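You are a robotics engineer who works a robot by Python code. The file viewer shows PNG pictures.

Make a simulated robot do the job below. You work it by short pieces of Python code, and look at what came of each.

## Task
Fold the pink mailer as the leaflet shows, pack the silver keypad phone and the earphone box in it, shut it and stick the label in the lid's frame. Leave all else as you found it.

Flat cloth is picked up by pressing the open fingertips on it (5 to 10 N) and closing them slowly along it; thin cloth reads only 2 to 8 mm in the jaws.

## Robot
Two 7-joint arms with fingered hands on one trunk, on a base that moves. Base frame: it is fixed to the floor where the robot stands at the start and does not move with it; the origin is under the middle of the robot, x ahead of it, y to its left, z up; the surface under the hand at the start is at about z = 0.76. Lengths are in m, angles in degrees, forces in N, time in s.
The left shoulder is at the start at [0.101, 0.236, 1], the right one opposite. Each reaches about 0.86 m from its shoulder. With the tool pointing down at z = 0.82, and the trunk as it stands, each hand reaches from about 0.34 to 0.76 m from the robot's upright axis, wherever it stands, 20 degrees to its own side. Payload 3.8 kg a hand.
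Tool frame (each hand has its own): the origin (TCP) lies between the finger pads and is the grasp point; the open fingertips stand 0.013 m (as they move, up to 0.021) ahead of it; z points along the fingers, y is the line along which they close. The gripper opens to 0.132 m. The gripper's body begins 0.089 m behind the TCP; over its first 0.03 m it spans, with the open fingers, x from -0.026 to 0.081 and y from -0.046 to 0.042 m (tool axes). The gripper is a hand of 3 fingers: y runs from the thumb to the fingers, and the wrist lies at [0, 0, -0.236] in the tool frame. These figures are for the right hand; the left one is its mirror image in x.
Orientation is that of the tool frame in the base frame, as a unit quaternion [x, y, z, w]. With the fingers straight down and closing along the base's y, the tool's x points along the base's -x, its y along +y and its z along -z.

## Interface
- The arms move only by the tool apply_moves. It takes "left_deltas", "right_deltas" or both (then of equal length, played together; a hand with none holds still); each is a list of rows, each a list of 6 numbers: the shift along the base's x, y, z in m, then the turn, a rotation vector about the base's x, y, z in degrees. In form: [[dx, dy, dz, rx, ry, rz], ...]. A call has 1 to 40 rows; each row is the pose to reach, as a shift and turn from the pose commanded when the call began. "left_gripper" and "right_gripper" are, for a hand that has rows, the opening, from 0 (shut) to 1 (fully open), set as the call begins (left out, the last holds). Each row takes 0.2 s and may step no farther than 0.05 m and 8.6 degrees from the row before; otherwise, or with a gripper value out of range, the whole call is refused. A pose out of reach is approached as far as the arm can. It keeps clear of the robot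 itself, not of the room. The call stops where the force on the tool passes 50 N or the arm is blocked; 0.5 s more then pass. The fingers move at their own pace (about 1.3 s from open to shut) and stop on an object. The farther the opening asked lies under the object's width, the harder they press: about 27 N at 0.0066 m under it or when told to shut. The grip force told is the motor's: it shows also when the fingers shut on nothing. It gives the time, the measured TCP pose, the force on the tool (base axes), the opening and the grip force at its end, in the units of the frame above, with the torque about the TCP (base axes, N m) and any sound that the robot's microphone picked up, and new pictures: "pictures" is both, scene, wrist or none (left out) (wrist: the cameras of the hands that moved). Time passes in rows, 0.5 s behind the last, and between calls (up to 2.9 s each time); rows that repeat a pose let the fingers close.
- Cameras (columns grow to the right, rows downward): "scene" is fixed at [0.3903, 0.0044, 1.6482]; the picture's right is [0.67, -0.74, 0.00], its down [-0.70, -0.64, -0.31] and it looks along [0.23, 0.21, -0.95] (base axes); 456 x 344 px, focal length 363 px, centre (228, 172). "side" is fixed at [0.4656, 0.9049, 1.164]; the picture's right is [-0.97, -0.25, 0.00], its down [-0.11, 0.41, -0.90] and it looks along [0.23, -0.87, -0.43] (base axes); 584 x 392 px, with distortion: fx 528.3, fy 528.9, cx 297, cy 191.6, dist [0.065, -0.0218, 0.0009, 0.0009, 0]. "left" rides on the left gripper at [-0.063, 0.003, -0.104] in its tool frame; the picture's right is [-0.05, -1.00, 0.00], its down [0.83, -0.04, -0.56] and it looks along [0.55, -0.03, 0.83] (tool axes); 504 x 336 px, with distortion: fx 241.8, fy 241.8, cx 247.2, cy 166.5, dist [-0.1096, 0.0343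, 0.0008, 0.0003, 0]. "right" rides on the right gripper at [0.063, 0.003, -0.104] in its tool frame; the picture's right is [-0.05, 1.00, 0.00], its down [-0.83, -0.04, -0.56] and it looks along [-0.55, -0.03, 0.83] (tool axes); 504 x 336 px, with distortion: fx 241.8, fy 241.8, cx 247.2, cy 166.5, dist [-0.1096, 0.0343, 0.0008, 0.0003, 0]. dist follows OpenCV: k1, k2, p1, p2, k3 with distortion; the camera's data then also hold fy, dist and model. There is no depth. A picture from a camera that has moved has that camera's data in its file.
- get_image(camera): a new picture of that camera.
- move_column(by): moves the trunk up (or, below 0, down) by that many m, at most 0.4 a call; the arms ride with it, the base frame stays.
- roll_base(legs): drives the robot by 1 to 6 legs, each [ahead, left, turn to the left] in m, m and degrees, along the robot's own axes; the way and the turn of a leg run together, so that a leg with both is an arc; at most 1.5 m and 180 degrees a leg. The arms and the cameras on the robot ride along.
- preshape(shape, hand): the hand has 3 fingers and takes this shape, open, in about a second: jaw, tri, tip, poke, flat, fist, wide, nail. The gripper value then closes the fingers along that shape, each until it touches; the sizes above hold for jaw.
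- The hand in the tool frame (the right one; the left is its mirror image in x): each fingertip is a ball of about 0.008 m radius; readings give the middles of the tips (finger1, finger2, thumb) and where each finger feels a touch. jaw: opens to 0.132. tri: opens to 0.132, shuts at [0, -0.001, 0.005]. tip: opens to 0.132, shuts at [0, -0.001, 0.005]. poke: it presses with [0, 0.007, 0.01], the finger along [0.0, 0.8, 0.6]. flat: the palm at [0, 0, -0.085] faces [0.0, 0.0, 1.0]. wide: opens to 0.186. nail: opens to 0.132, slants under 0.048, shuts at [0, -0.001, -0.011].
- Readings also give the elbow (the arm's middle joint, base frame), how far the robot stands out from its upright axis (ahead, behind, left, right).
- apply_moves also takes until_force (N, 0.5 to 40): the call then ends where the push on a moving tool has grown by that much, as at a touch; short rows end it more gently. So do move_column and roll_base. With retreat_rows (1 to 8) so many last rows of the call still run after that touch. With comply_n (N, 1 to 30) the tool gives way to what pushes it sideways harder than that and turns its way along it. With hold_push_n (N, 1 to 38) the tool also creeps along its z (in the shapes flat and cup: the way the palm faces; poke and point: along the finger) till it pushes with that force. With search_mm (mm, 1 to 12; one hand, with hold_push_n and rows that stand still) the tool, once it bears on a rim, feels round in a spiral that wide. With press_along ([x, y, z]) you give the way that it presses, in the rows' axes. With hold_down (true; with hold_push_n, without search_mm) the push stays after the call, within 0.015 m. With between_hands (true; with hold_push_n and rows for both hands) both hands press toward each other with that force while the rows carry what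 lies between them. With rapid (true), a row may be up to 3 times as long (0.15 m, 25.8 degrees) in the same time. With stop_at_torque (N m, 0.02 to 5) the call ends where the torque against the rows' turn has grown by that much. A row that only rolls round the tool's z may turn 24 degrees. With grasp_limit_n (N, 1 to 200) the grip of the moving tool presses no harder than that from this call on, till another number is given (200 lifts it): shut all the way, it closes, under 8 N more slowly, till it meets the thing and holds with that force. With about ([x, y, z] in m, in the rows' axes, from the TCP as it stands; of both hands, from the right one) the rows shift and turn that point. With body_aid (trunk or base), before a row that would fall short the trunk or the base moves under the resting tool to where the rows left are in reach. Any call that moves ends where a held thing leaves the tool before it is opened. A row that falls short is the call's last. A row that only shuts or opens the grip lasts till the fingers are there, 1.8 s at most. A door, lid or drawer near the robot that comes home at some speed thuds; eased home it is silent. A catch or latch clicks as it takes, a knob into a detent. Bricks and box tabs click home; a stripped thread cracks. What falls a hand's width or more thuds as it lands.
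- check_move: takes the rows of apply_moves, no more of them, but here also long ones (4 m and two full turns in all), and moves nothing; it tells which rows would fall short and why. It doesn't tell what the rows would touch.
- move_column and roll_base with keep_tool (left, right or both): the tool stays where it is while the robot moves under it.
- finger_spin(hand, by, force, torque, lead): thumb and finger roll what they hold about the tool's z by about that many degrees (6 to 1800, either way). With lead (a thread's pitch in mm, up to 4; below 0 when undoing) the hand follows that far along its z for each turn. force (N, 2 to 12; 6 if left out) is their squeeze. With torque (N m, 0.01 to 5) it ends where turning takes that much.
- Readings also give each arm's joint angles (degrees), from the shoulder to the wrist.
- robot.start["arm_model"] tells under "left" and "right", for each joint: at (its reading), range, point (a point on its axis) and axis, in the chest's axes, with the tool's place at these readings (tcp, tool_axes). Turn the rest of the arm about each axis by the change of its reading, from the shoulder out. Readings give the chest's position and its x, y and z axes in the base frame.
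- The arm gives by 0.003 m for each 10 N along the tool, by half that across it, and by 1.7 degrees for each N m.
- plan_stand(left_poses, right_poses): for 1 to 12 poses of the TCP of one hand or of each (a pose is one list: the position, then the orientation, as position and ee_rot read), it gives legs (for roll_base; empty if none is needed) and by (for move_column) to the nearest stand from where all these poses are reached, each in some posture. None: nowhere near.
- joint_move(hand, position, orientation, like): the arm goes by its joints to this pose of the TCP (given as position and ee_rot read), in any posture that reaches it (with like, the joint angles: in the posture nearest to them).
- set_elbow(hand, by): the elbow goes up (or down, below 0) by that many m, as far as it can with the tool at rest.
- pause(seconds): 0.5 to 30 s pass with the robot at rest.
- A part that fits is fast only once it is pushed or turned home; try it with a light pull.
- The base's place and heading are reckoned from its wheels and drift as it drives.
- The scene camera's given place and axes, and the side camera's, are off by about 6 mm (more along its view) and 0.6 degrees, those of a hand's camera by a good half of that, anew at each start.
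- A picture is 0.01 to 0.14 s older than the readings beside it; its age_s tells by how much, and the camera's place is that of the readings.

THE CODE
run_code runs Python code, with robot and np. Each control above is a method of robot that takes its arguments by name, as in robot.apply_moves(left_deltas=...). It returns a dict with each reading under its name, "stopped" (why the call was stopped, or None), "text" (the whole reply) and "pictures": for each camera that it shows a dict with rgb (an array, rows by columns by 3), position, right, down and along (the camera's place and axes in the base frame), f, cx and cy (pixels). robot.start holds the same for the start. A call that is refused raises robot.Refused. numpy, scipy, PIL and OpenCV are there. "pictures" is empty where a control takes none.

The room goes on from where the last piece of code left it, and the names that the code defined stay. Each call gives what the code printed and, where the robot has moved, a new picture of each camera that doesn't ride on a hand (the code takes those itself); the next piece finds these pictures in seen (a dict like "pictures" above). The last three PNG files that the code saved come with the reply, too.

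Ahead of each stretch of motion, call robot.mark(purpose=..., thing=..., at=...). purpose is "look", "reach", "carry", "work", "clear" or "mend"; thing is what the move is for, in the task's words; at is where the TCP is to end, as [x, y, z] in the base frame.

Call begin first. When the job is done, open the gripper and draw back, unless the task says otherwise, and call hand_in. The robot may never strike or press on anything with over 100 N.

Request:
begin()

```text
The code runs in /workdir/runs/start0.
t: 0.0
left_position: [0.4012, 0.1794, 0.9008]
left_ee_rot: [0.0, 1.0, -0.001, 0.001]
left_wrist_force: [0.8, 0.0, 0.9]
left_torque: [-0.01, 0.01, -0.01]
left_grip_width: 0.132
left_grasp_force: 0.1
left_shape: jaw
left_fingertips: [[-0.0134, 0.074, 0.0055], [0.0122, 0.0739, 0.0042], [0.0002, -0.0751, 0.0042]]
left_joint angles: [102.3, 67.4, -34.4, 126.0, -72.9, 115.2, -4.7]
left_elbow: [0.3521, 0.4396, 1.0027]
right_position: [0.3616, -0.0818, 0.9688]
right_ee_rot: [0.001, 1.0, 0.0, -0.001]
right_wrist_force: [0.5, 0.4, 0.0]
right_torque: [0.0, 0.03, 0.02]
right_grip_width: 0.1321
right_grasp_force: 0.1
right_shape: jaw
right_fingertips: [[0.012, 0.0737, 0.0053], [-0.0119, 0.0739, 0.0045], [-0.0002, -0.0752, 0.0037]]
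right_joint angles: [125.1, 53.8, -45.5, 120.3, 117.1, -112.7, 12.8]
right_elbow: [0.3973, -0.352, 1.0768]
trunk travel left (down, up): [-0.3, 0.182]
robot x, y, heading: [-0.0016, -0.0025, 0.2]
stands out: [0.489, 0.289, 0.516, 0.421]
chest position: [0.0551, 0.0002, 1.0015]
chest axes: [[0.8433, 0.0, -0.5375], [0.0, 1.0, 0.0], [0.5375, 0.0, 0.8433]]
at 0 s; pictures: scene, side
```

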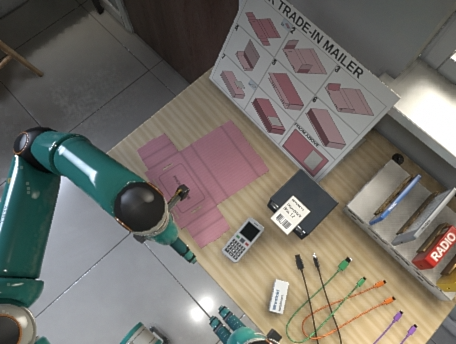

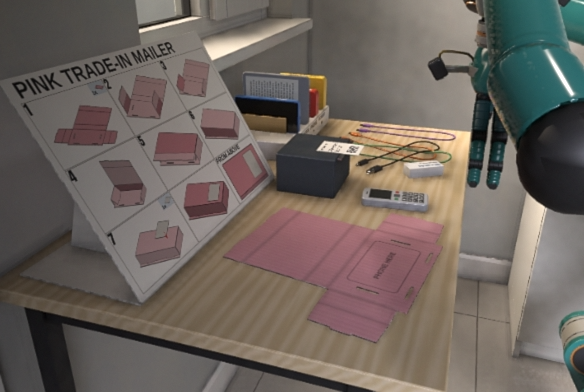

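```python
from PIL import Image
import cv2, json
print(robot.start.keys())
print(robot.start['text'])
P={}
for c in ['scene','side','left','right']:
    r=robot.get_image(c)
    print(type(r), r.keys())
    P[c]=r
print({k:v for k,v in P['left'].items() if k!='pictures'})
```

```text
dict_keys(['stopped', 'text', 't', 'left_position', 'left_ee_rot', 'left_wrist_force', 'left_torque', 'left_grip_width', 'left_grasp_force', 'left_shape', 'left_fingertips', 'left_joint angles', 'left_elbow', 'right_position', 'right_ee_rot', 'right_wrist_force', 'right_torque', 'right_grip_width', 'right_grasp_force', 'right_shape', 'right_fingertips', 'right_joint angles', 'right_elbow', 'trunk travel left (down, up)', 'robot x, y, heading', 'stands out', 'chest position', 'chest axes', 'pictures', 'arm_model'])
t: 0.0
left_position: [0.4012, 0.1794, 0.9008]
left_ee_rot: [0.0, 1.0, -0.001, 0.001]
left_wrist_force: [0.8, 0.0, 0.9]
left_torque: [-0.01, 0.01, -0.01]
left_grip_width: 0.132
left_grasp_force: 0.1
left_shape: jaw
left_fingertips: [[-0.0134, 0.074, 0.0055], [0.0122, 0.0739, 0.0042], [0.0002, -0.0751, 0.0042]]
left_joint angles: [102.3, 67.4, -34.4, 126.0, -72.9, 115.2, -4.7]
left_elbow: [0.3521, 0.4396, 1.0027]
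right_position: [0.3616, -0.0818, 0.9688]
right_ee_rot: [0.001, 1.0, 0.0, -0.001]
right_wrist_force: [0.5, 0.4, 0.0]
right_torque: [0.0, 0.03, 0.02]
right_grip_width: 0.1321
right_grasp_force: 0.1
right_shape: jaw
right_fingertips: [[0.012, 0.0737, 0.0053], [-0.0119, 0.0739, 0.0045], [-0.0002, -0.0752, 0.0037]]
right_joint angles: [125.1, 53.8, -45.5, 120.3, 117.1, -112.7, 12.8]
right_elbow: [0.3973, -0.352, 1.0768]
trunk travel left (down, up): [-0.3, 0.182]
robot x, y, heading: [-0.0016, -0.0025, 0.2]
stands out: [0.489, 0.289, 0.516, 0.421]
chest position: [0.0551, 0.0002, 1.0015]
chest axes: [[0.8433, 0.0, -0.5375], [0.0, 1.0, 0.0], [0.5375, 0.0, 0.8433]]
Traceback (most recent call last):
  File "code1", line 8, in <module>
    r=robot.get_image(c)
TypeError: Robot.__getattr__.<locals>.call() takes 0 positional arguments but 1 was given
at 0 s; pictures: none, as the robot has not moved
```

```python
P={}
for c in ['scene','side','left','right']:
    r=robot.get_image(camera=c)
    P[c]=r['pictures'][c]
    print(c,{k:v for k,v in P[c].items() if k!='rgb'})
def up(im,s,box=None):
    if box is not None: im=im[box[1]:box[3],box[0]:box[2]]
    return cv2.resize(im,None,fx=s,fy=s,interpolation=cv2.INTER_CUBIC)
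def sv(n,im): Image.fromarray(im).save(n)
sv('a.png',up(P['scene']['rgb'],3))
sv('b.png',up(P['side']['rgb'],3))
sv('c.png',np.vstack([up(P['left']['rgb'],2),up(P['right']['rgb'],2)]))
print(robot.start['arm_model'])
```

```text
scene {'position': array([0.3903, 0.0044, 1.6482]), 'right': array([ 0.6726, -0.74  ,  0.    ]), 'down': array([-0.7033, -0.6393, -0.3108]), 'along': array([ 0.23  ,  0.2091, -0.9505]), 'f': 362.7, 'cx': 228.0, 'cy': 172.0, 'age_s': 0.115}
side {'position': array([0.4656, 0.9049, 1.164 ]), 'right': array([-0.9678, -0.2519,  0.    ]), 'down': array([-0.1077,  0.4139, -0.9039]), 'along': array([ 0.2277, -0.8748, -0.4277]), 'f': 528.3, 'cx': 297.0, 'cy': 191.6, 'fy': 528.9, 'dist': array([ 0.065 , -0.0218,  0.0009,  0.0009,  0.    ]), 'model': 'radial', 'age_s': 0.076}
left {'position': array([0.4666, 0.1804, 1.005 ]), 'right': array([ 5.290e-02, -9.986e-01,  4.000e-04]), 'down': array([-0.8302, -0.0438,  0.5558]), 'along': array([-0.555 , -0.0299, -0.8313]), 'f': 241.8, 'cx': 247.2, 'cy': 166.5, 'fy': 241.8, 'dist': array([-0.1096,  0.0343,  0.0008,  0.0003,  0.    ]), 'model': 'radial', 'age_s': 0.037}
right {'position': array([ 0.2997, -0.0775,  1.0727]), 'right': array([ 5.370e-02,  9.986e-01, -1.000e-04]), 'down': array([ 0.8302, -0.0446,  0.5557]), 'along': array([ 0.5548, -0.03  , -0.8314]), 'f': 241.8, 'cx': 247.2, 'cy': 166.5, 'fy': 241.8, 'dist': array([-0.1096,  0.0343,  0.0008,  0.0003,  0.    ]), 'model': 'radial', 'age_s': 0.021}
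{'left': {'at': [102.26, 67.42, -34.38, 126.0, -72.93, 115.16, -4.69], 'range': [[-66.0, 170.0], [-23.0, 147.0], [-147.0, 147.0], [2.0, 144.0], [-164.0, 164.0], [-115.0, 115.0], [-172.0, 172.0]], 'point': [[0.02, 0.1739, 0.0], [0.0399, 0.2356, 0.0236], [0.1004, 0.3027, 0.0581], [0.2488, 0.4413, 0.1609], [0.2523, 0.3614, 0.2205], [0.2187, 0.1789, 0.3011], [0.2483, 0.1789, 0.2548]], 'axis': [[0.0, -0.9553, -0.2955], [-0.2123, -0.2888, 0.9336], [-0.6251, -0.6942, -0.3569], [0.7398, -0.3811, -0.5544], [0.166, 0.902, -0.3985], [0.8405, 0.0819, 0.5356], [-0.5375, 0.0001, 0.8433]], 'slides': [False, False, False, False, False, False, False], 'tcp': [0.3457, 0.1789, 0.1018], 'tool_axes': [[-0.8433, -0.0002, -0.5375], [-0.0001, 1.0, -0.0002], [0.5375, -0.0001, -0.8433]]}, 'right': {'at': [125.1, 53.79, -45.49, 120.28, 117.09, -112.75, 12.77], 'range': [[-66.0, 170.0], [-23.0, 147.0], [-147.0, 147.0], [2.0, 144.0], [-164.0, 164.0], [-115.0, 115.0], [-172.0, 172.0]], 'point': [[0.02, -0.1739, 0.0], [0.0367, -0.2334, 0.0307], [0.1002, -0.2753, 0.0904], [0.2468, -0.3498, 0.2478], [0.2267, -0.2634, 0.2934], [0.15, -0.0814, 0.3374], [0.1796, -0.0814, 0.2911]], 'axis': [[0.0, -0.9553, 0.2955], [0.575, -0.2418, -0.7816], [0.6568, -0.4333, 0.6172], [-0.7521, -0.4362, 0.4941], [-0.3788, 0.8995, 0.2176], [0.8227, 0.2196, 0.5244], [0.5375, 0.0005, -0.8433]], 'slides': [False, False, False, False, False, False, False], 'tcp': [0.2771, -0.0813, 0.1381], 'tool_axes': [[-0.8433, 0.0015, -0.5375], [0.001, 1.0, 0.0012], [0.5375, 0.0005, -0.8433]]}}
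at 0 s; pictures: a.png, b.png, c.png
```

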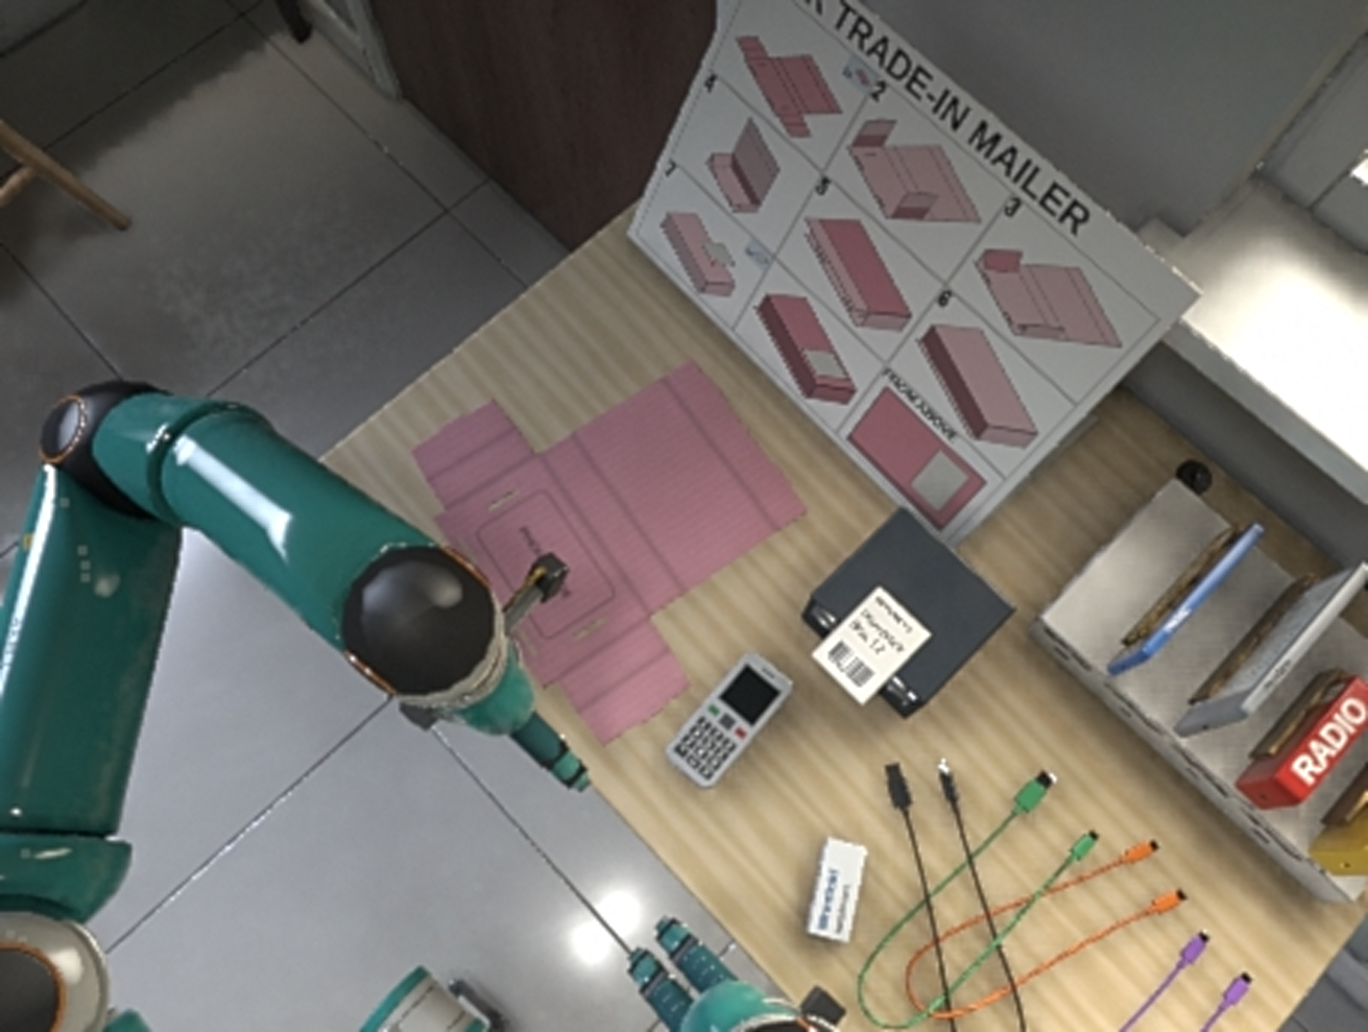

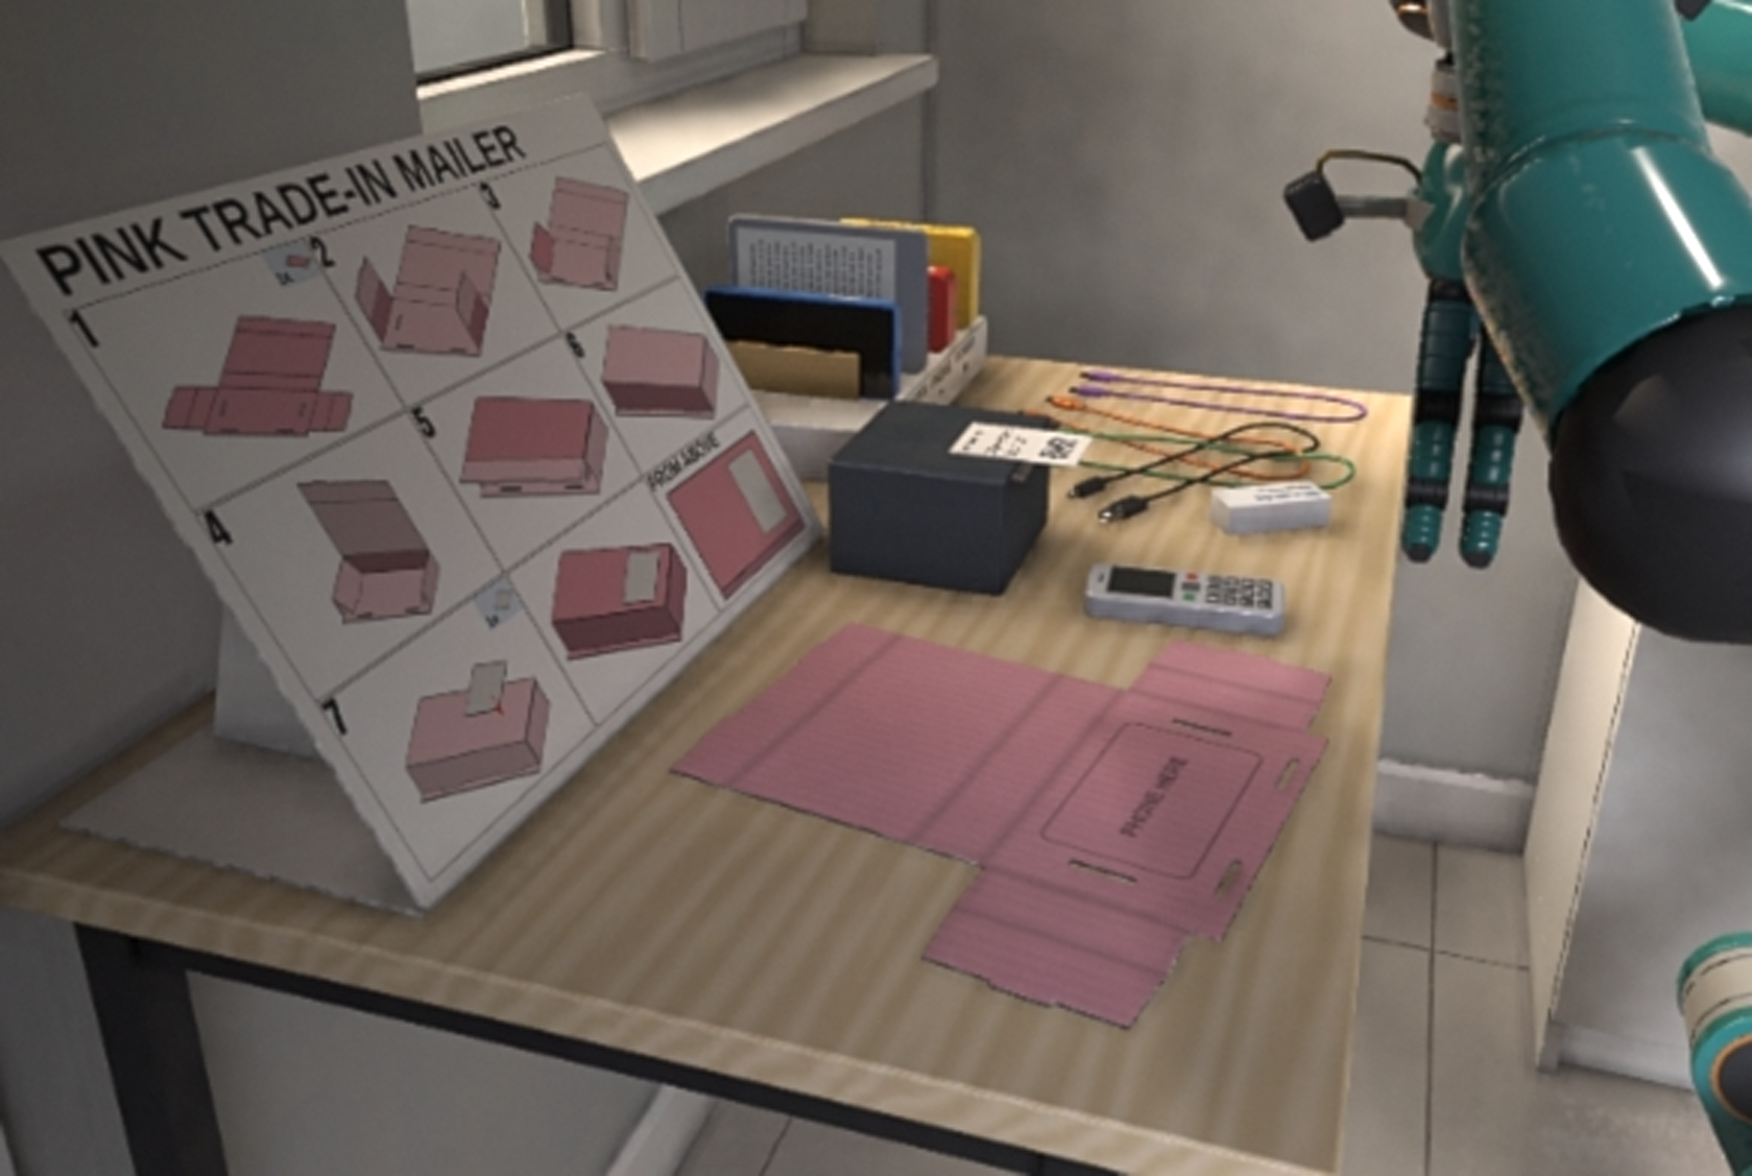

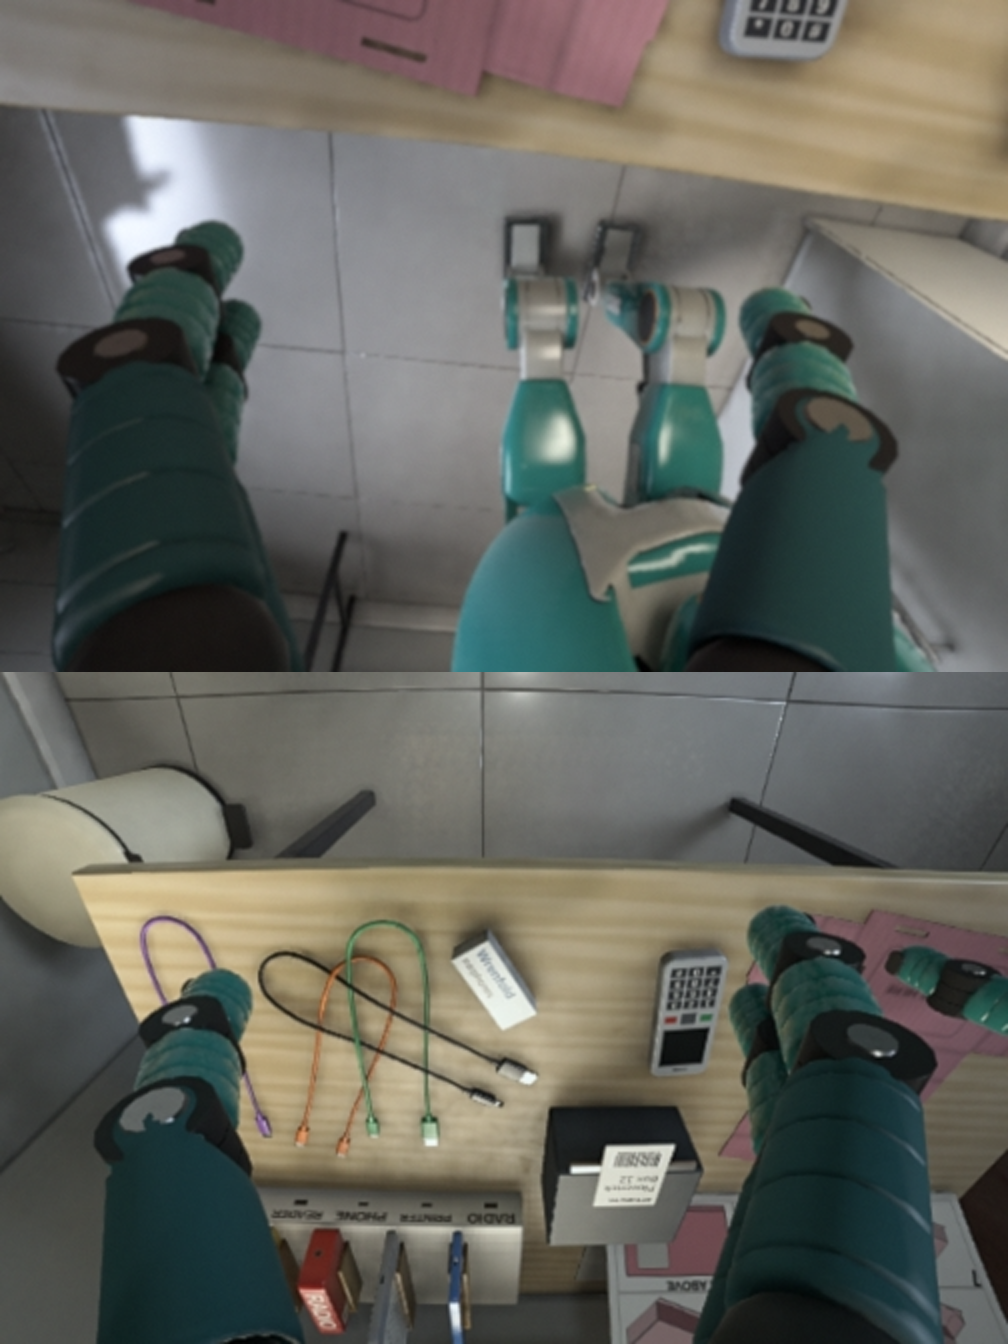

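```python
def grab(c,n=1):
    ps=[robot.get_image(camera=c)['pictures'][c] for i in range(n)]
    p=dict(ps[-1]); p['rgb']=np.mean([q['rgb'].astype(float) for q in ps],0).round().astype(np.uint8)
    return p
def Kof(p): return np.array([[p['f'],0,p['cx']],[0,p.get('fy',p['f']),p['cy']],[0,0,1.]])
def Dof(p): return np.array(p.get('dist',np.zeros(5)),float)
def Rof(p): return np.array([p['right'],p['down'],p['along']],float)
def proj(p,X):
    X=np.atleast_2d(np.array(X,float)); Y=(X-p['position'])@Rof(p).T
    x=Y[:,0]/Y[:,2]; y=Y[:,1]/Y[:,2]; k1,k2,p1,p2,k3=Dof(p); r2=x*x+y*y
    rad=1+k1*r2+k2*r2*r2+k3*r2**3
    xd=x*rad+2*p1*x*y+p2*(r2+2*x*x); yd=y*rad+p1*(r2+2*y*y)+2*p2*x*y
    K=Kof(p); return np.stack([K[0,0]*xd+K[0,2],K[1,1]*yd+K[1,2]],1)
def ray(p,uv):
    q=cv2.undistortPoints(np.array(uv,float).reshape(-1,1,2),Kof(p),Dof(p)).reshape(-1,2)
    d=np.c_[q,np.ones(len(q))]@Rof(p); return d/np.linalg.norm(d,axis=1)[:,None]
def onz(p,uv,z):
    d=ray(p,uv); t=(z-p['position'][2])/d[:,2]; return p['position']+d*t[:,None]
def tri(obs):
    A=np.zeros((3,3));b=np.zeros(3)
    for p,uv in obs:
        d=ray(p,uv)[0]; M=np.eye(3)-np.outer(d,d); A+=M; b+=M@p['position']
    X=np.linalg.solve(A,b); return X,[np.round(proj(p,X)[0]-uv,1) for p,uv in obs]
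def ortho(p,z,x0,x1,y0,y1,res=0.0005,grid=0.05):
    # up = +x, left = +y
    xs=np.arange(x1,x0,-res); ys=np.arange(y1,y0,-res)
    Y,X=np.meshgrid(ys,xs); uv=proj(p,np.c_[X.ravel(),Y.ravel(),np.full(X.size,z)]).astype(np.float32)
    im=cv2.remap(p['rgb'],uv[:,0].reshape(X.shape),uv[:,1].reshape(X.shape),cv2.INTER_CUBIC)
    if grid:
        for x in np.arange(np.ceil(x0/grid)*grid,x1,grid):
            r=int(round((x1-x)/res)); cv2.line(im,(0,r),(12,r),(255,255,0),1); cv2.putText(im,'%.2f'%x,(14,r+4),0,0.4,(255,255,0),1)
            for y in np.arange(np.ceil(y0/grid)*grid,y1,grid):
                c=int(round((y1-y)/res)); cv2.drawMarker(im,(c,r),(0,255,255),cv2.MARKER_CROSS,5,1)
        for y in np.arange(np.ceil(y0/grid)*grid,y1,grid):
            c=int(round((y1-y)/res)); cv2.line(im,(c,0),(c,12),(255,255,0),1); cv2.putText(im,'%.2f'%y,(c-14,24),0,0.4,(255,255,0),1)
    return im
for c in P: P[c]=grab(c,12)
P0=dict(P)
sd=P['side']['rgb']; sc=P['scene']['rgb']
# leaflet
src=np.float32([[0,245],[590,92],[822,535],[420,908]])/3-1/3
H=cv2.getPerspectiveTransform(src,np.float32([[0,0],[1400,0],[1400,1300],[0,1300]]))
im=cv2.warpPerspective(sd,H,(1400,1300),flags=cv2.INTER_CUBIC)
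sv('a.png',np.clip(im*1.7,0,255).astype(np.uint8))
src=np.float32([[745,-90],[1200,293],[947,548],[628,235]])/3-1/3
H=cv2.getPerspectiveTransform(src,np.float32([[0,0],[1400,0],[1400,1300],[0,1300]]))
im=cv2.warpPerspective(sc,H,(1400,1300),flags=cv2.INTER_CUBIC)
sv('b.png',np.clip(im*1.5,0,255).astype(np.uint8))
sv('c.png',np.hstack([ortho(P['scene'],0.76,0.38,0.85,0.05,0.52,0.0006),ortho(P['side'],0.76,0.38,0.85,0.05,0.52,0.0006)]))
```

```text
at 0 s; pictures: a.png, b.png, c.png
```

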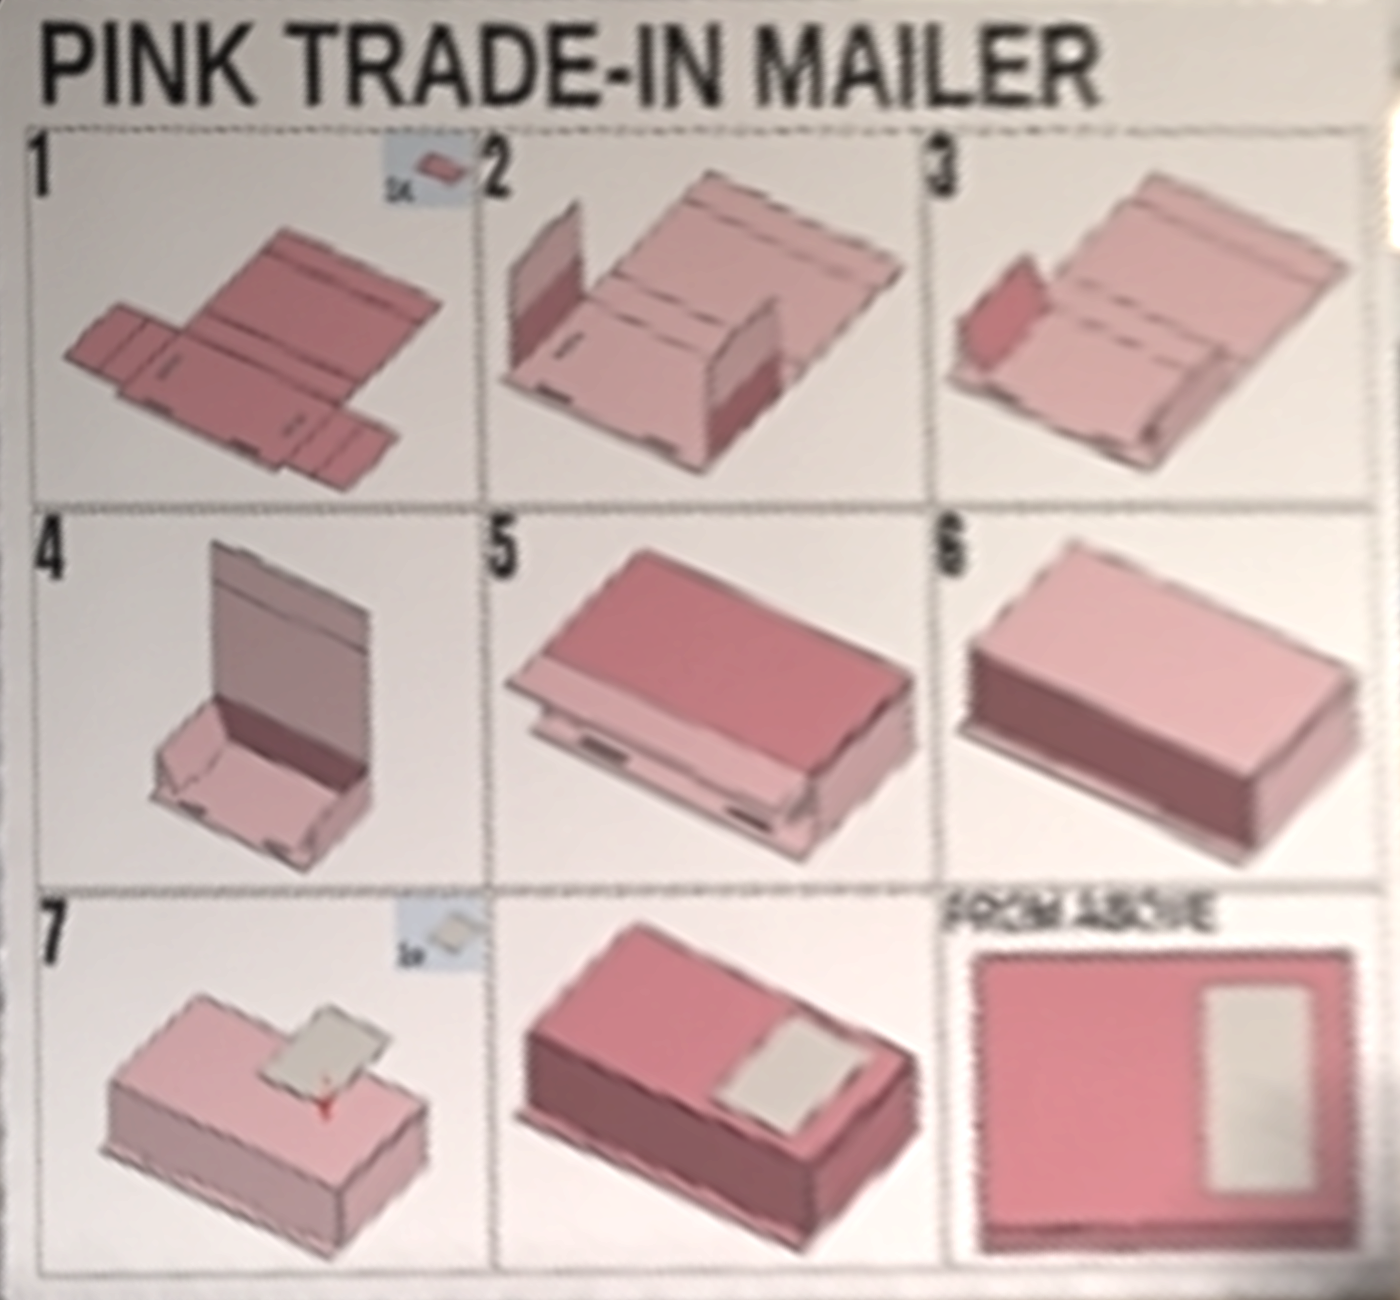

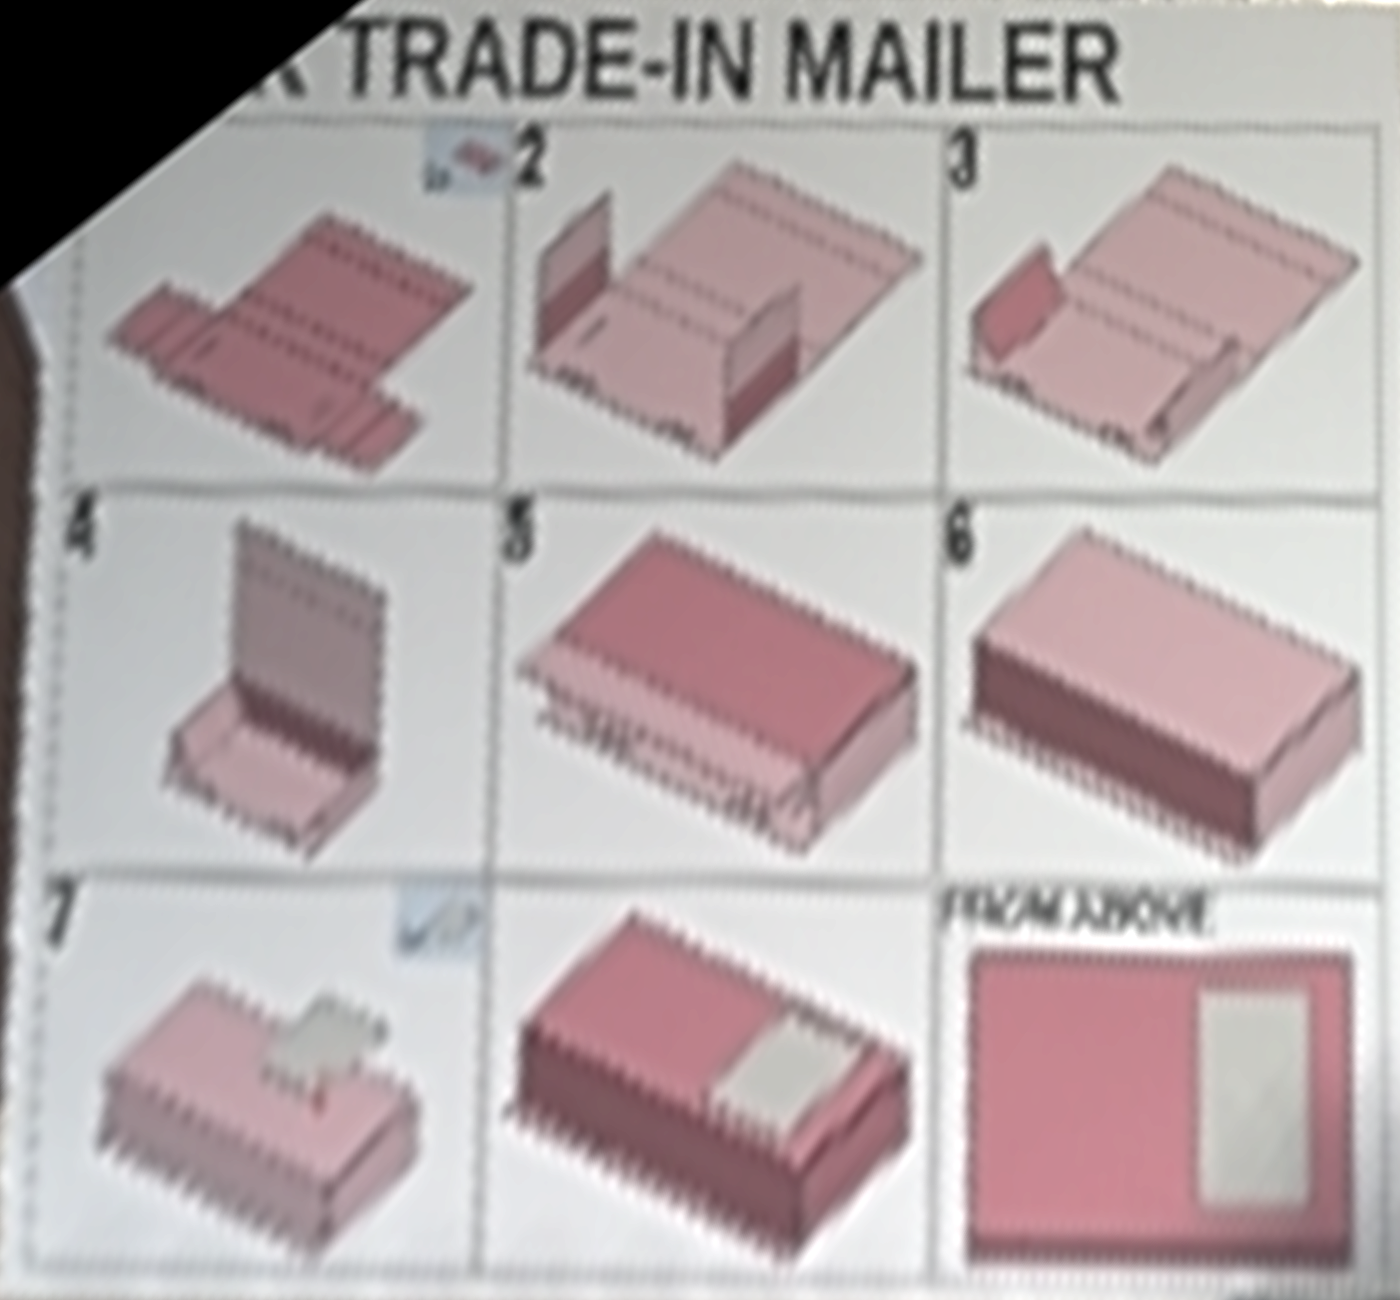

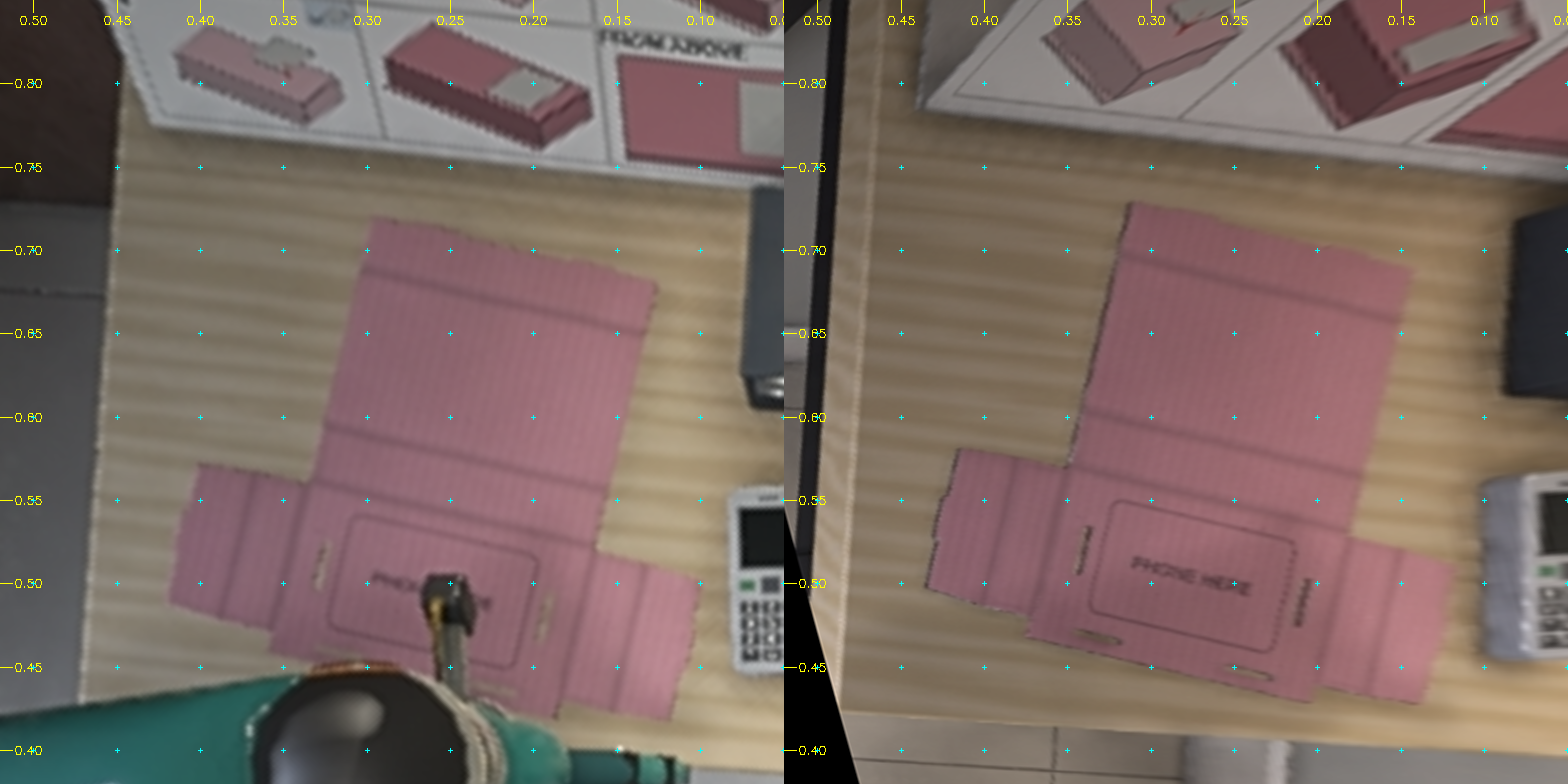

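```python
def zoom(p,box,s,gain=1.0,step=10):
    im=p['rgb'][box[1]:box[3],box[0]:box[2]]
    im=cv2.resize(im,None,fx=s,fy=s,interpolation=cv2.INTER_CUBIC)
    im=np.clip(im*gain,0,255).astype(np.uint8)
    for u in range((box[0]//step+1)*step,box[2],step):
        c=int((u-box[0]+0.5)*s); cv2.line(im,(c,0),(c,8),(255,255,0),1); cv2.putText(im,str(u),(c-12,20),0,0.4,(255,255,0),1)
    for v in range((box[1]//step+1)*step,box[3],step):
        r=int((v-box[1]+0.5)*s); cv2.line(im,(0,r),(8,r),(255,255,0),1); cv2.putText(im,str(v),(10,r+4),0,0.4,(255,255,0),1)
    return im
sv('a.png',zoom(P['side'],(210,120,530,360),5,1.4))
sv('b.png',zoom(P['scene'],(120,105,345,344),6,1.2))
sv('c.png',zoom(P['right'],(200,85,504,300),5,1.2))
```

```text
at 0 s; pictures: a.png, b.png, c.png
```

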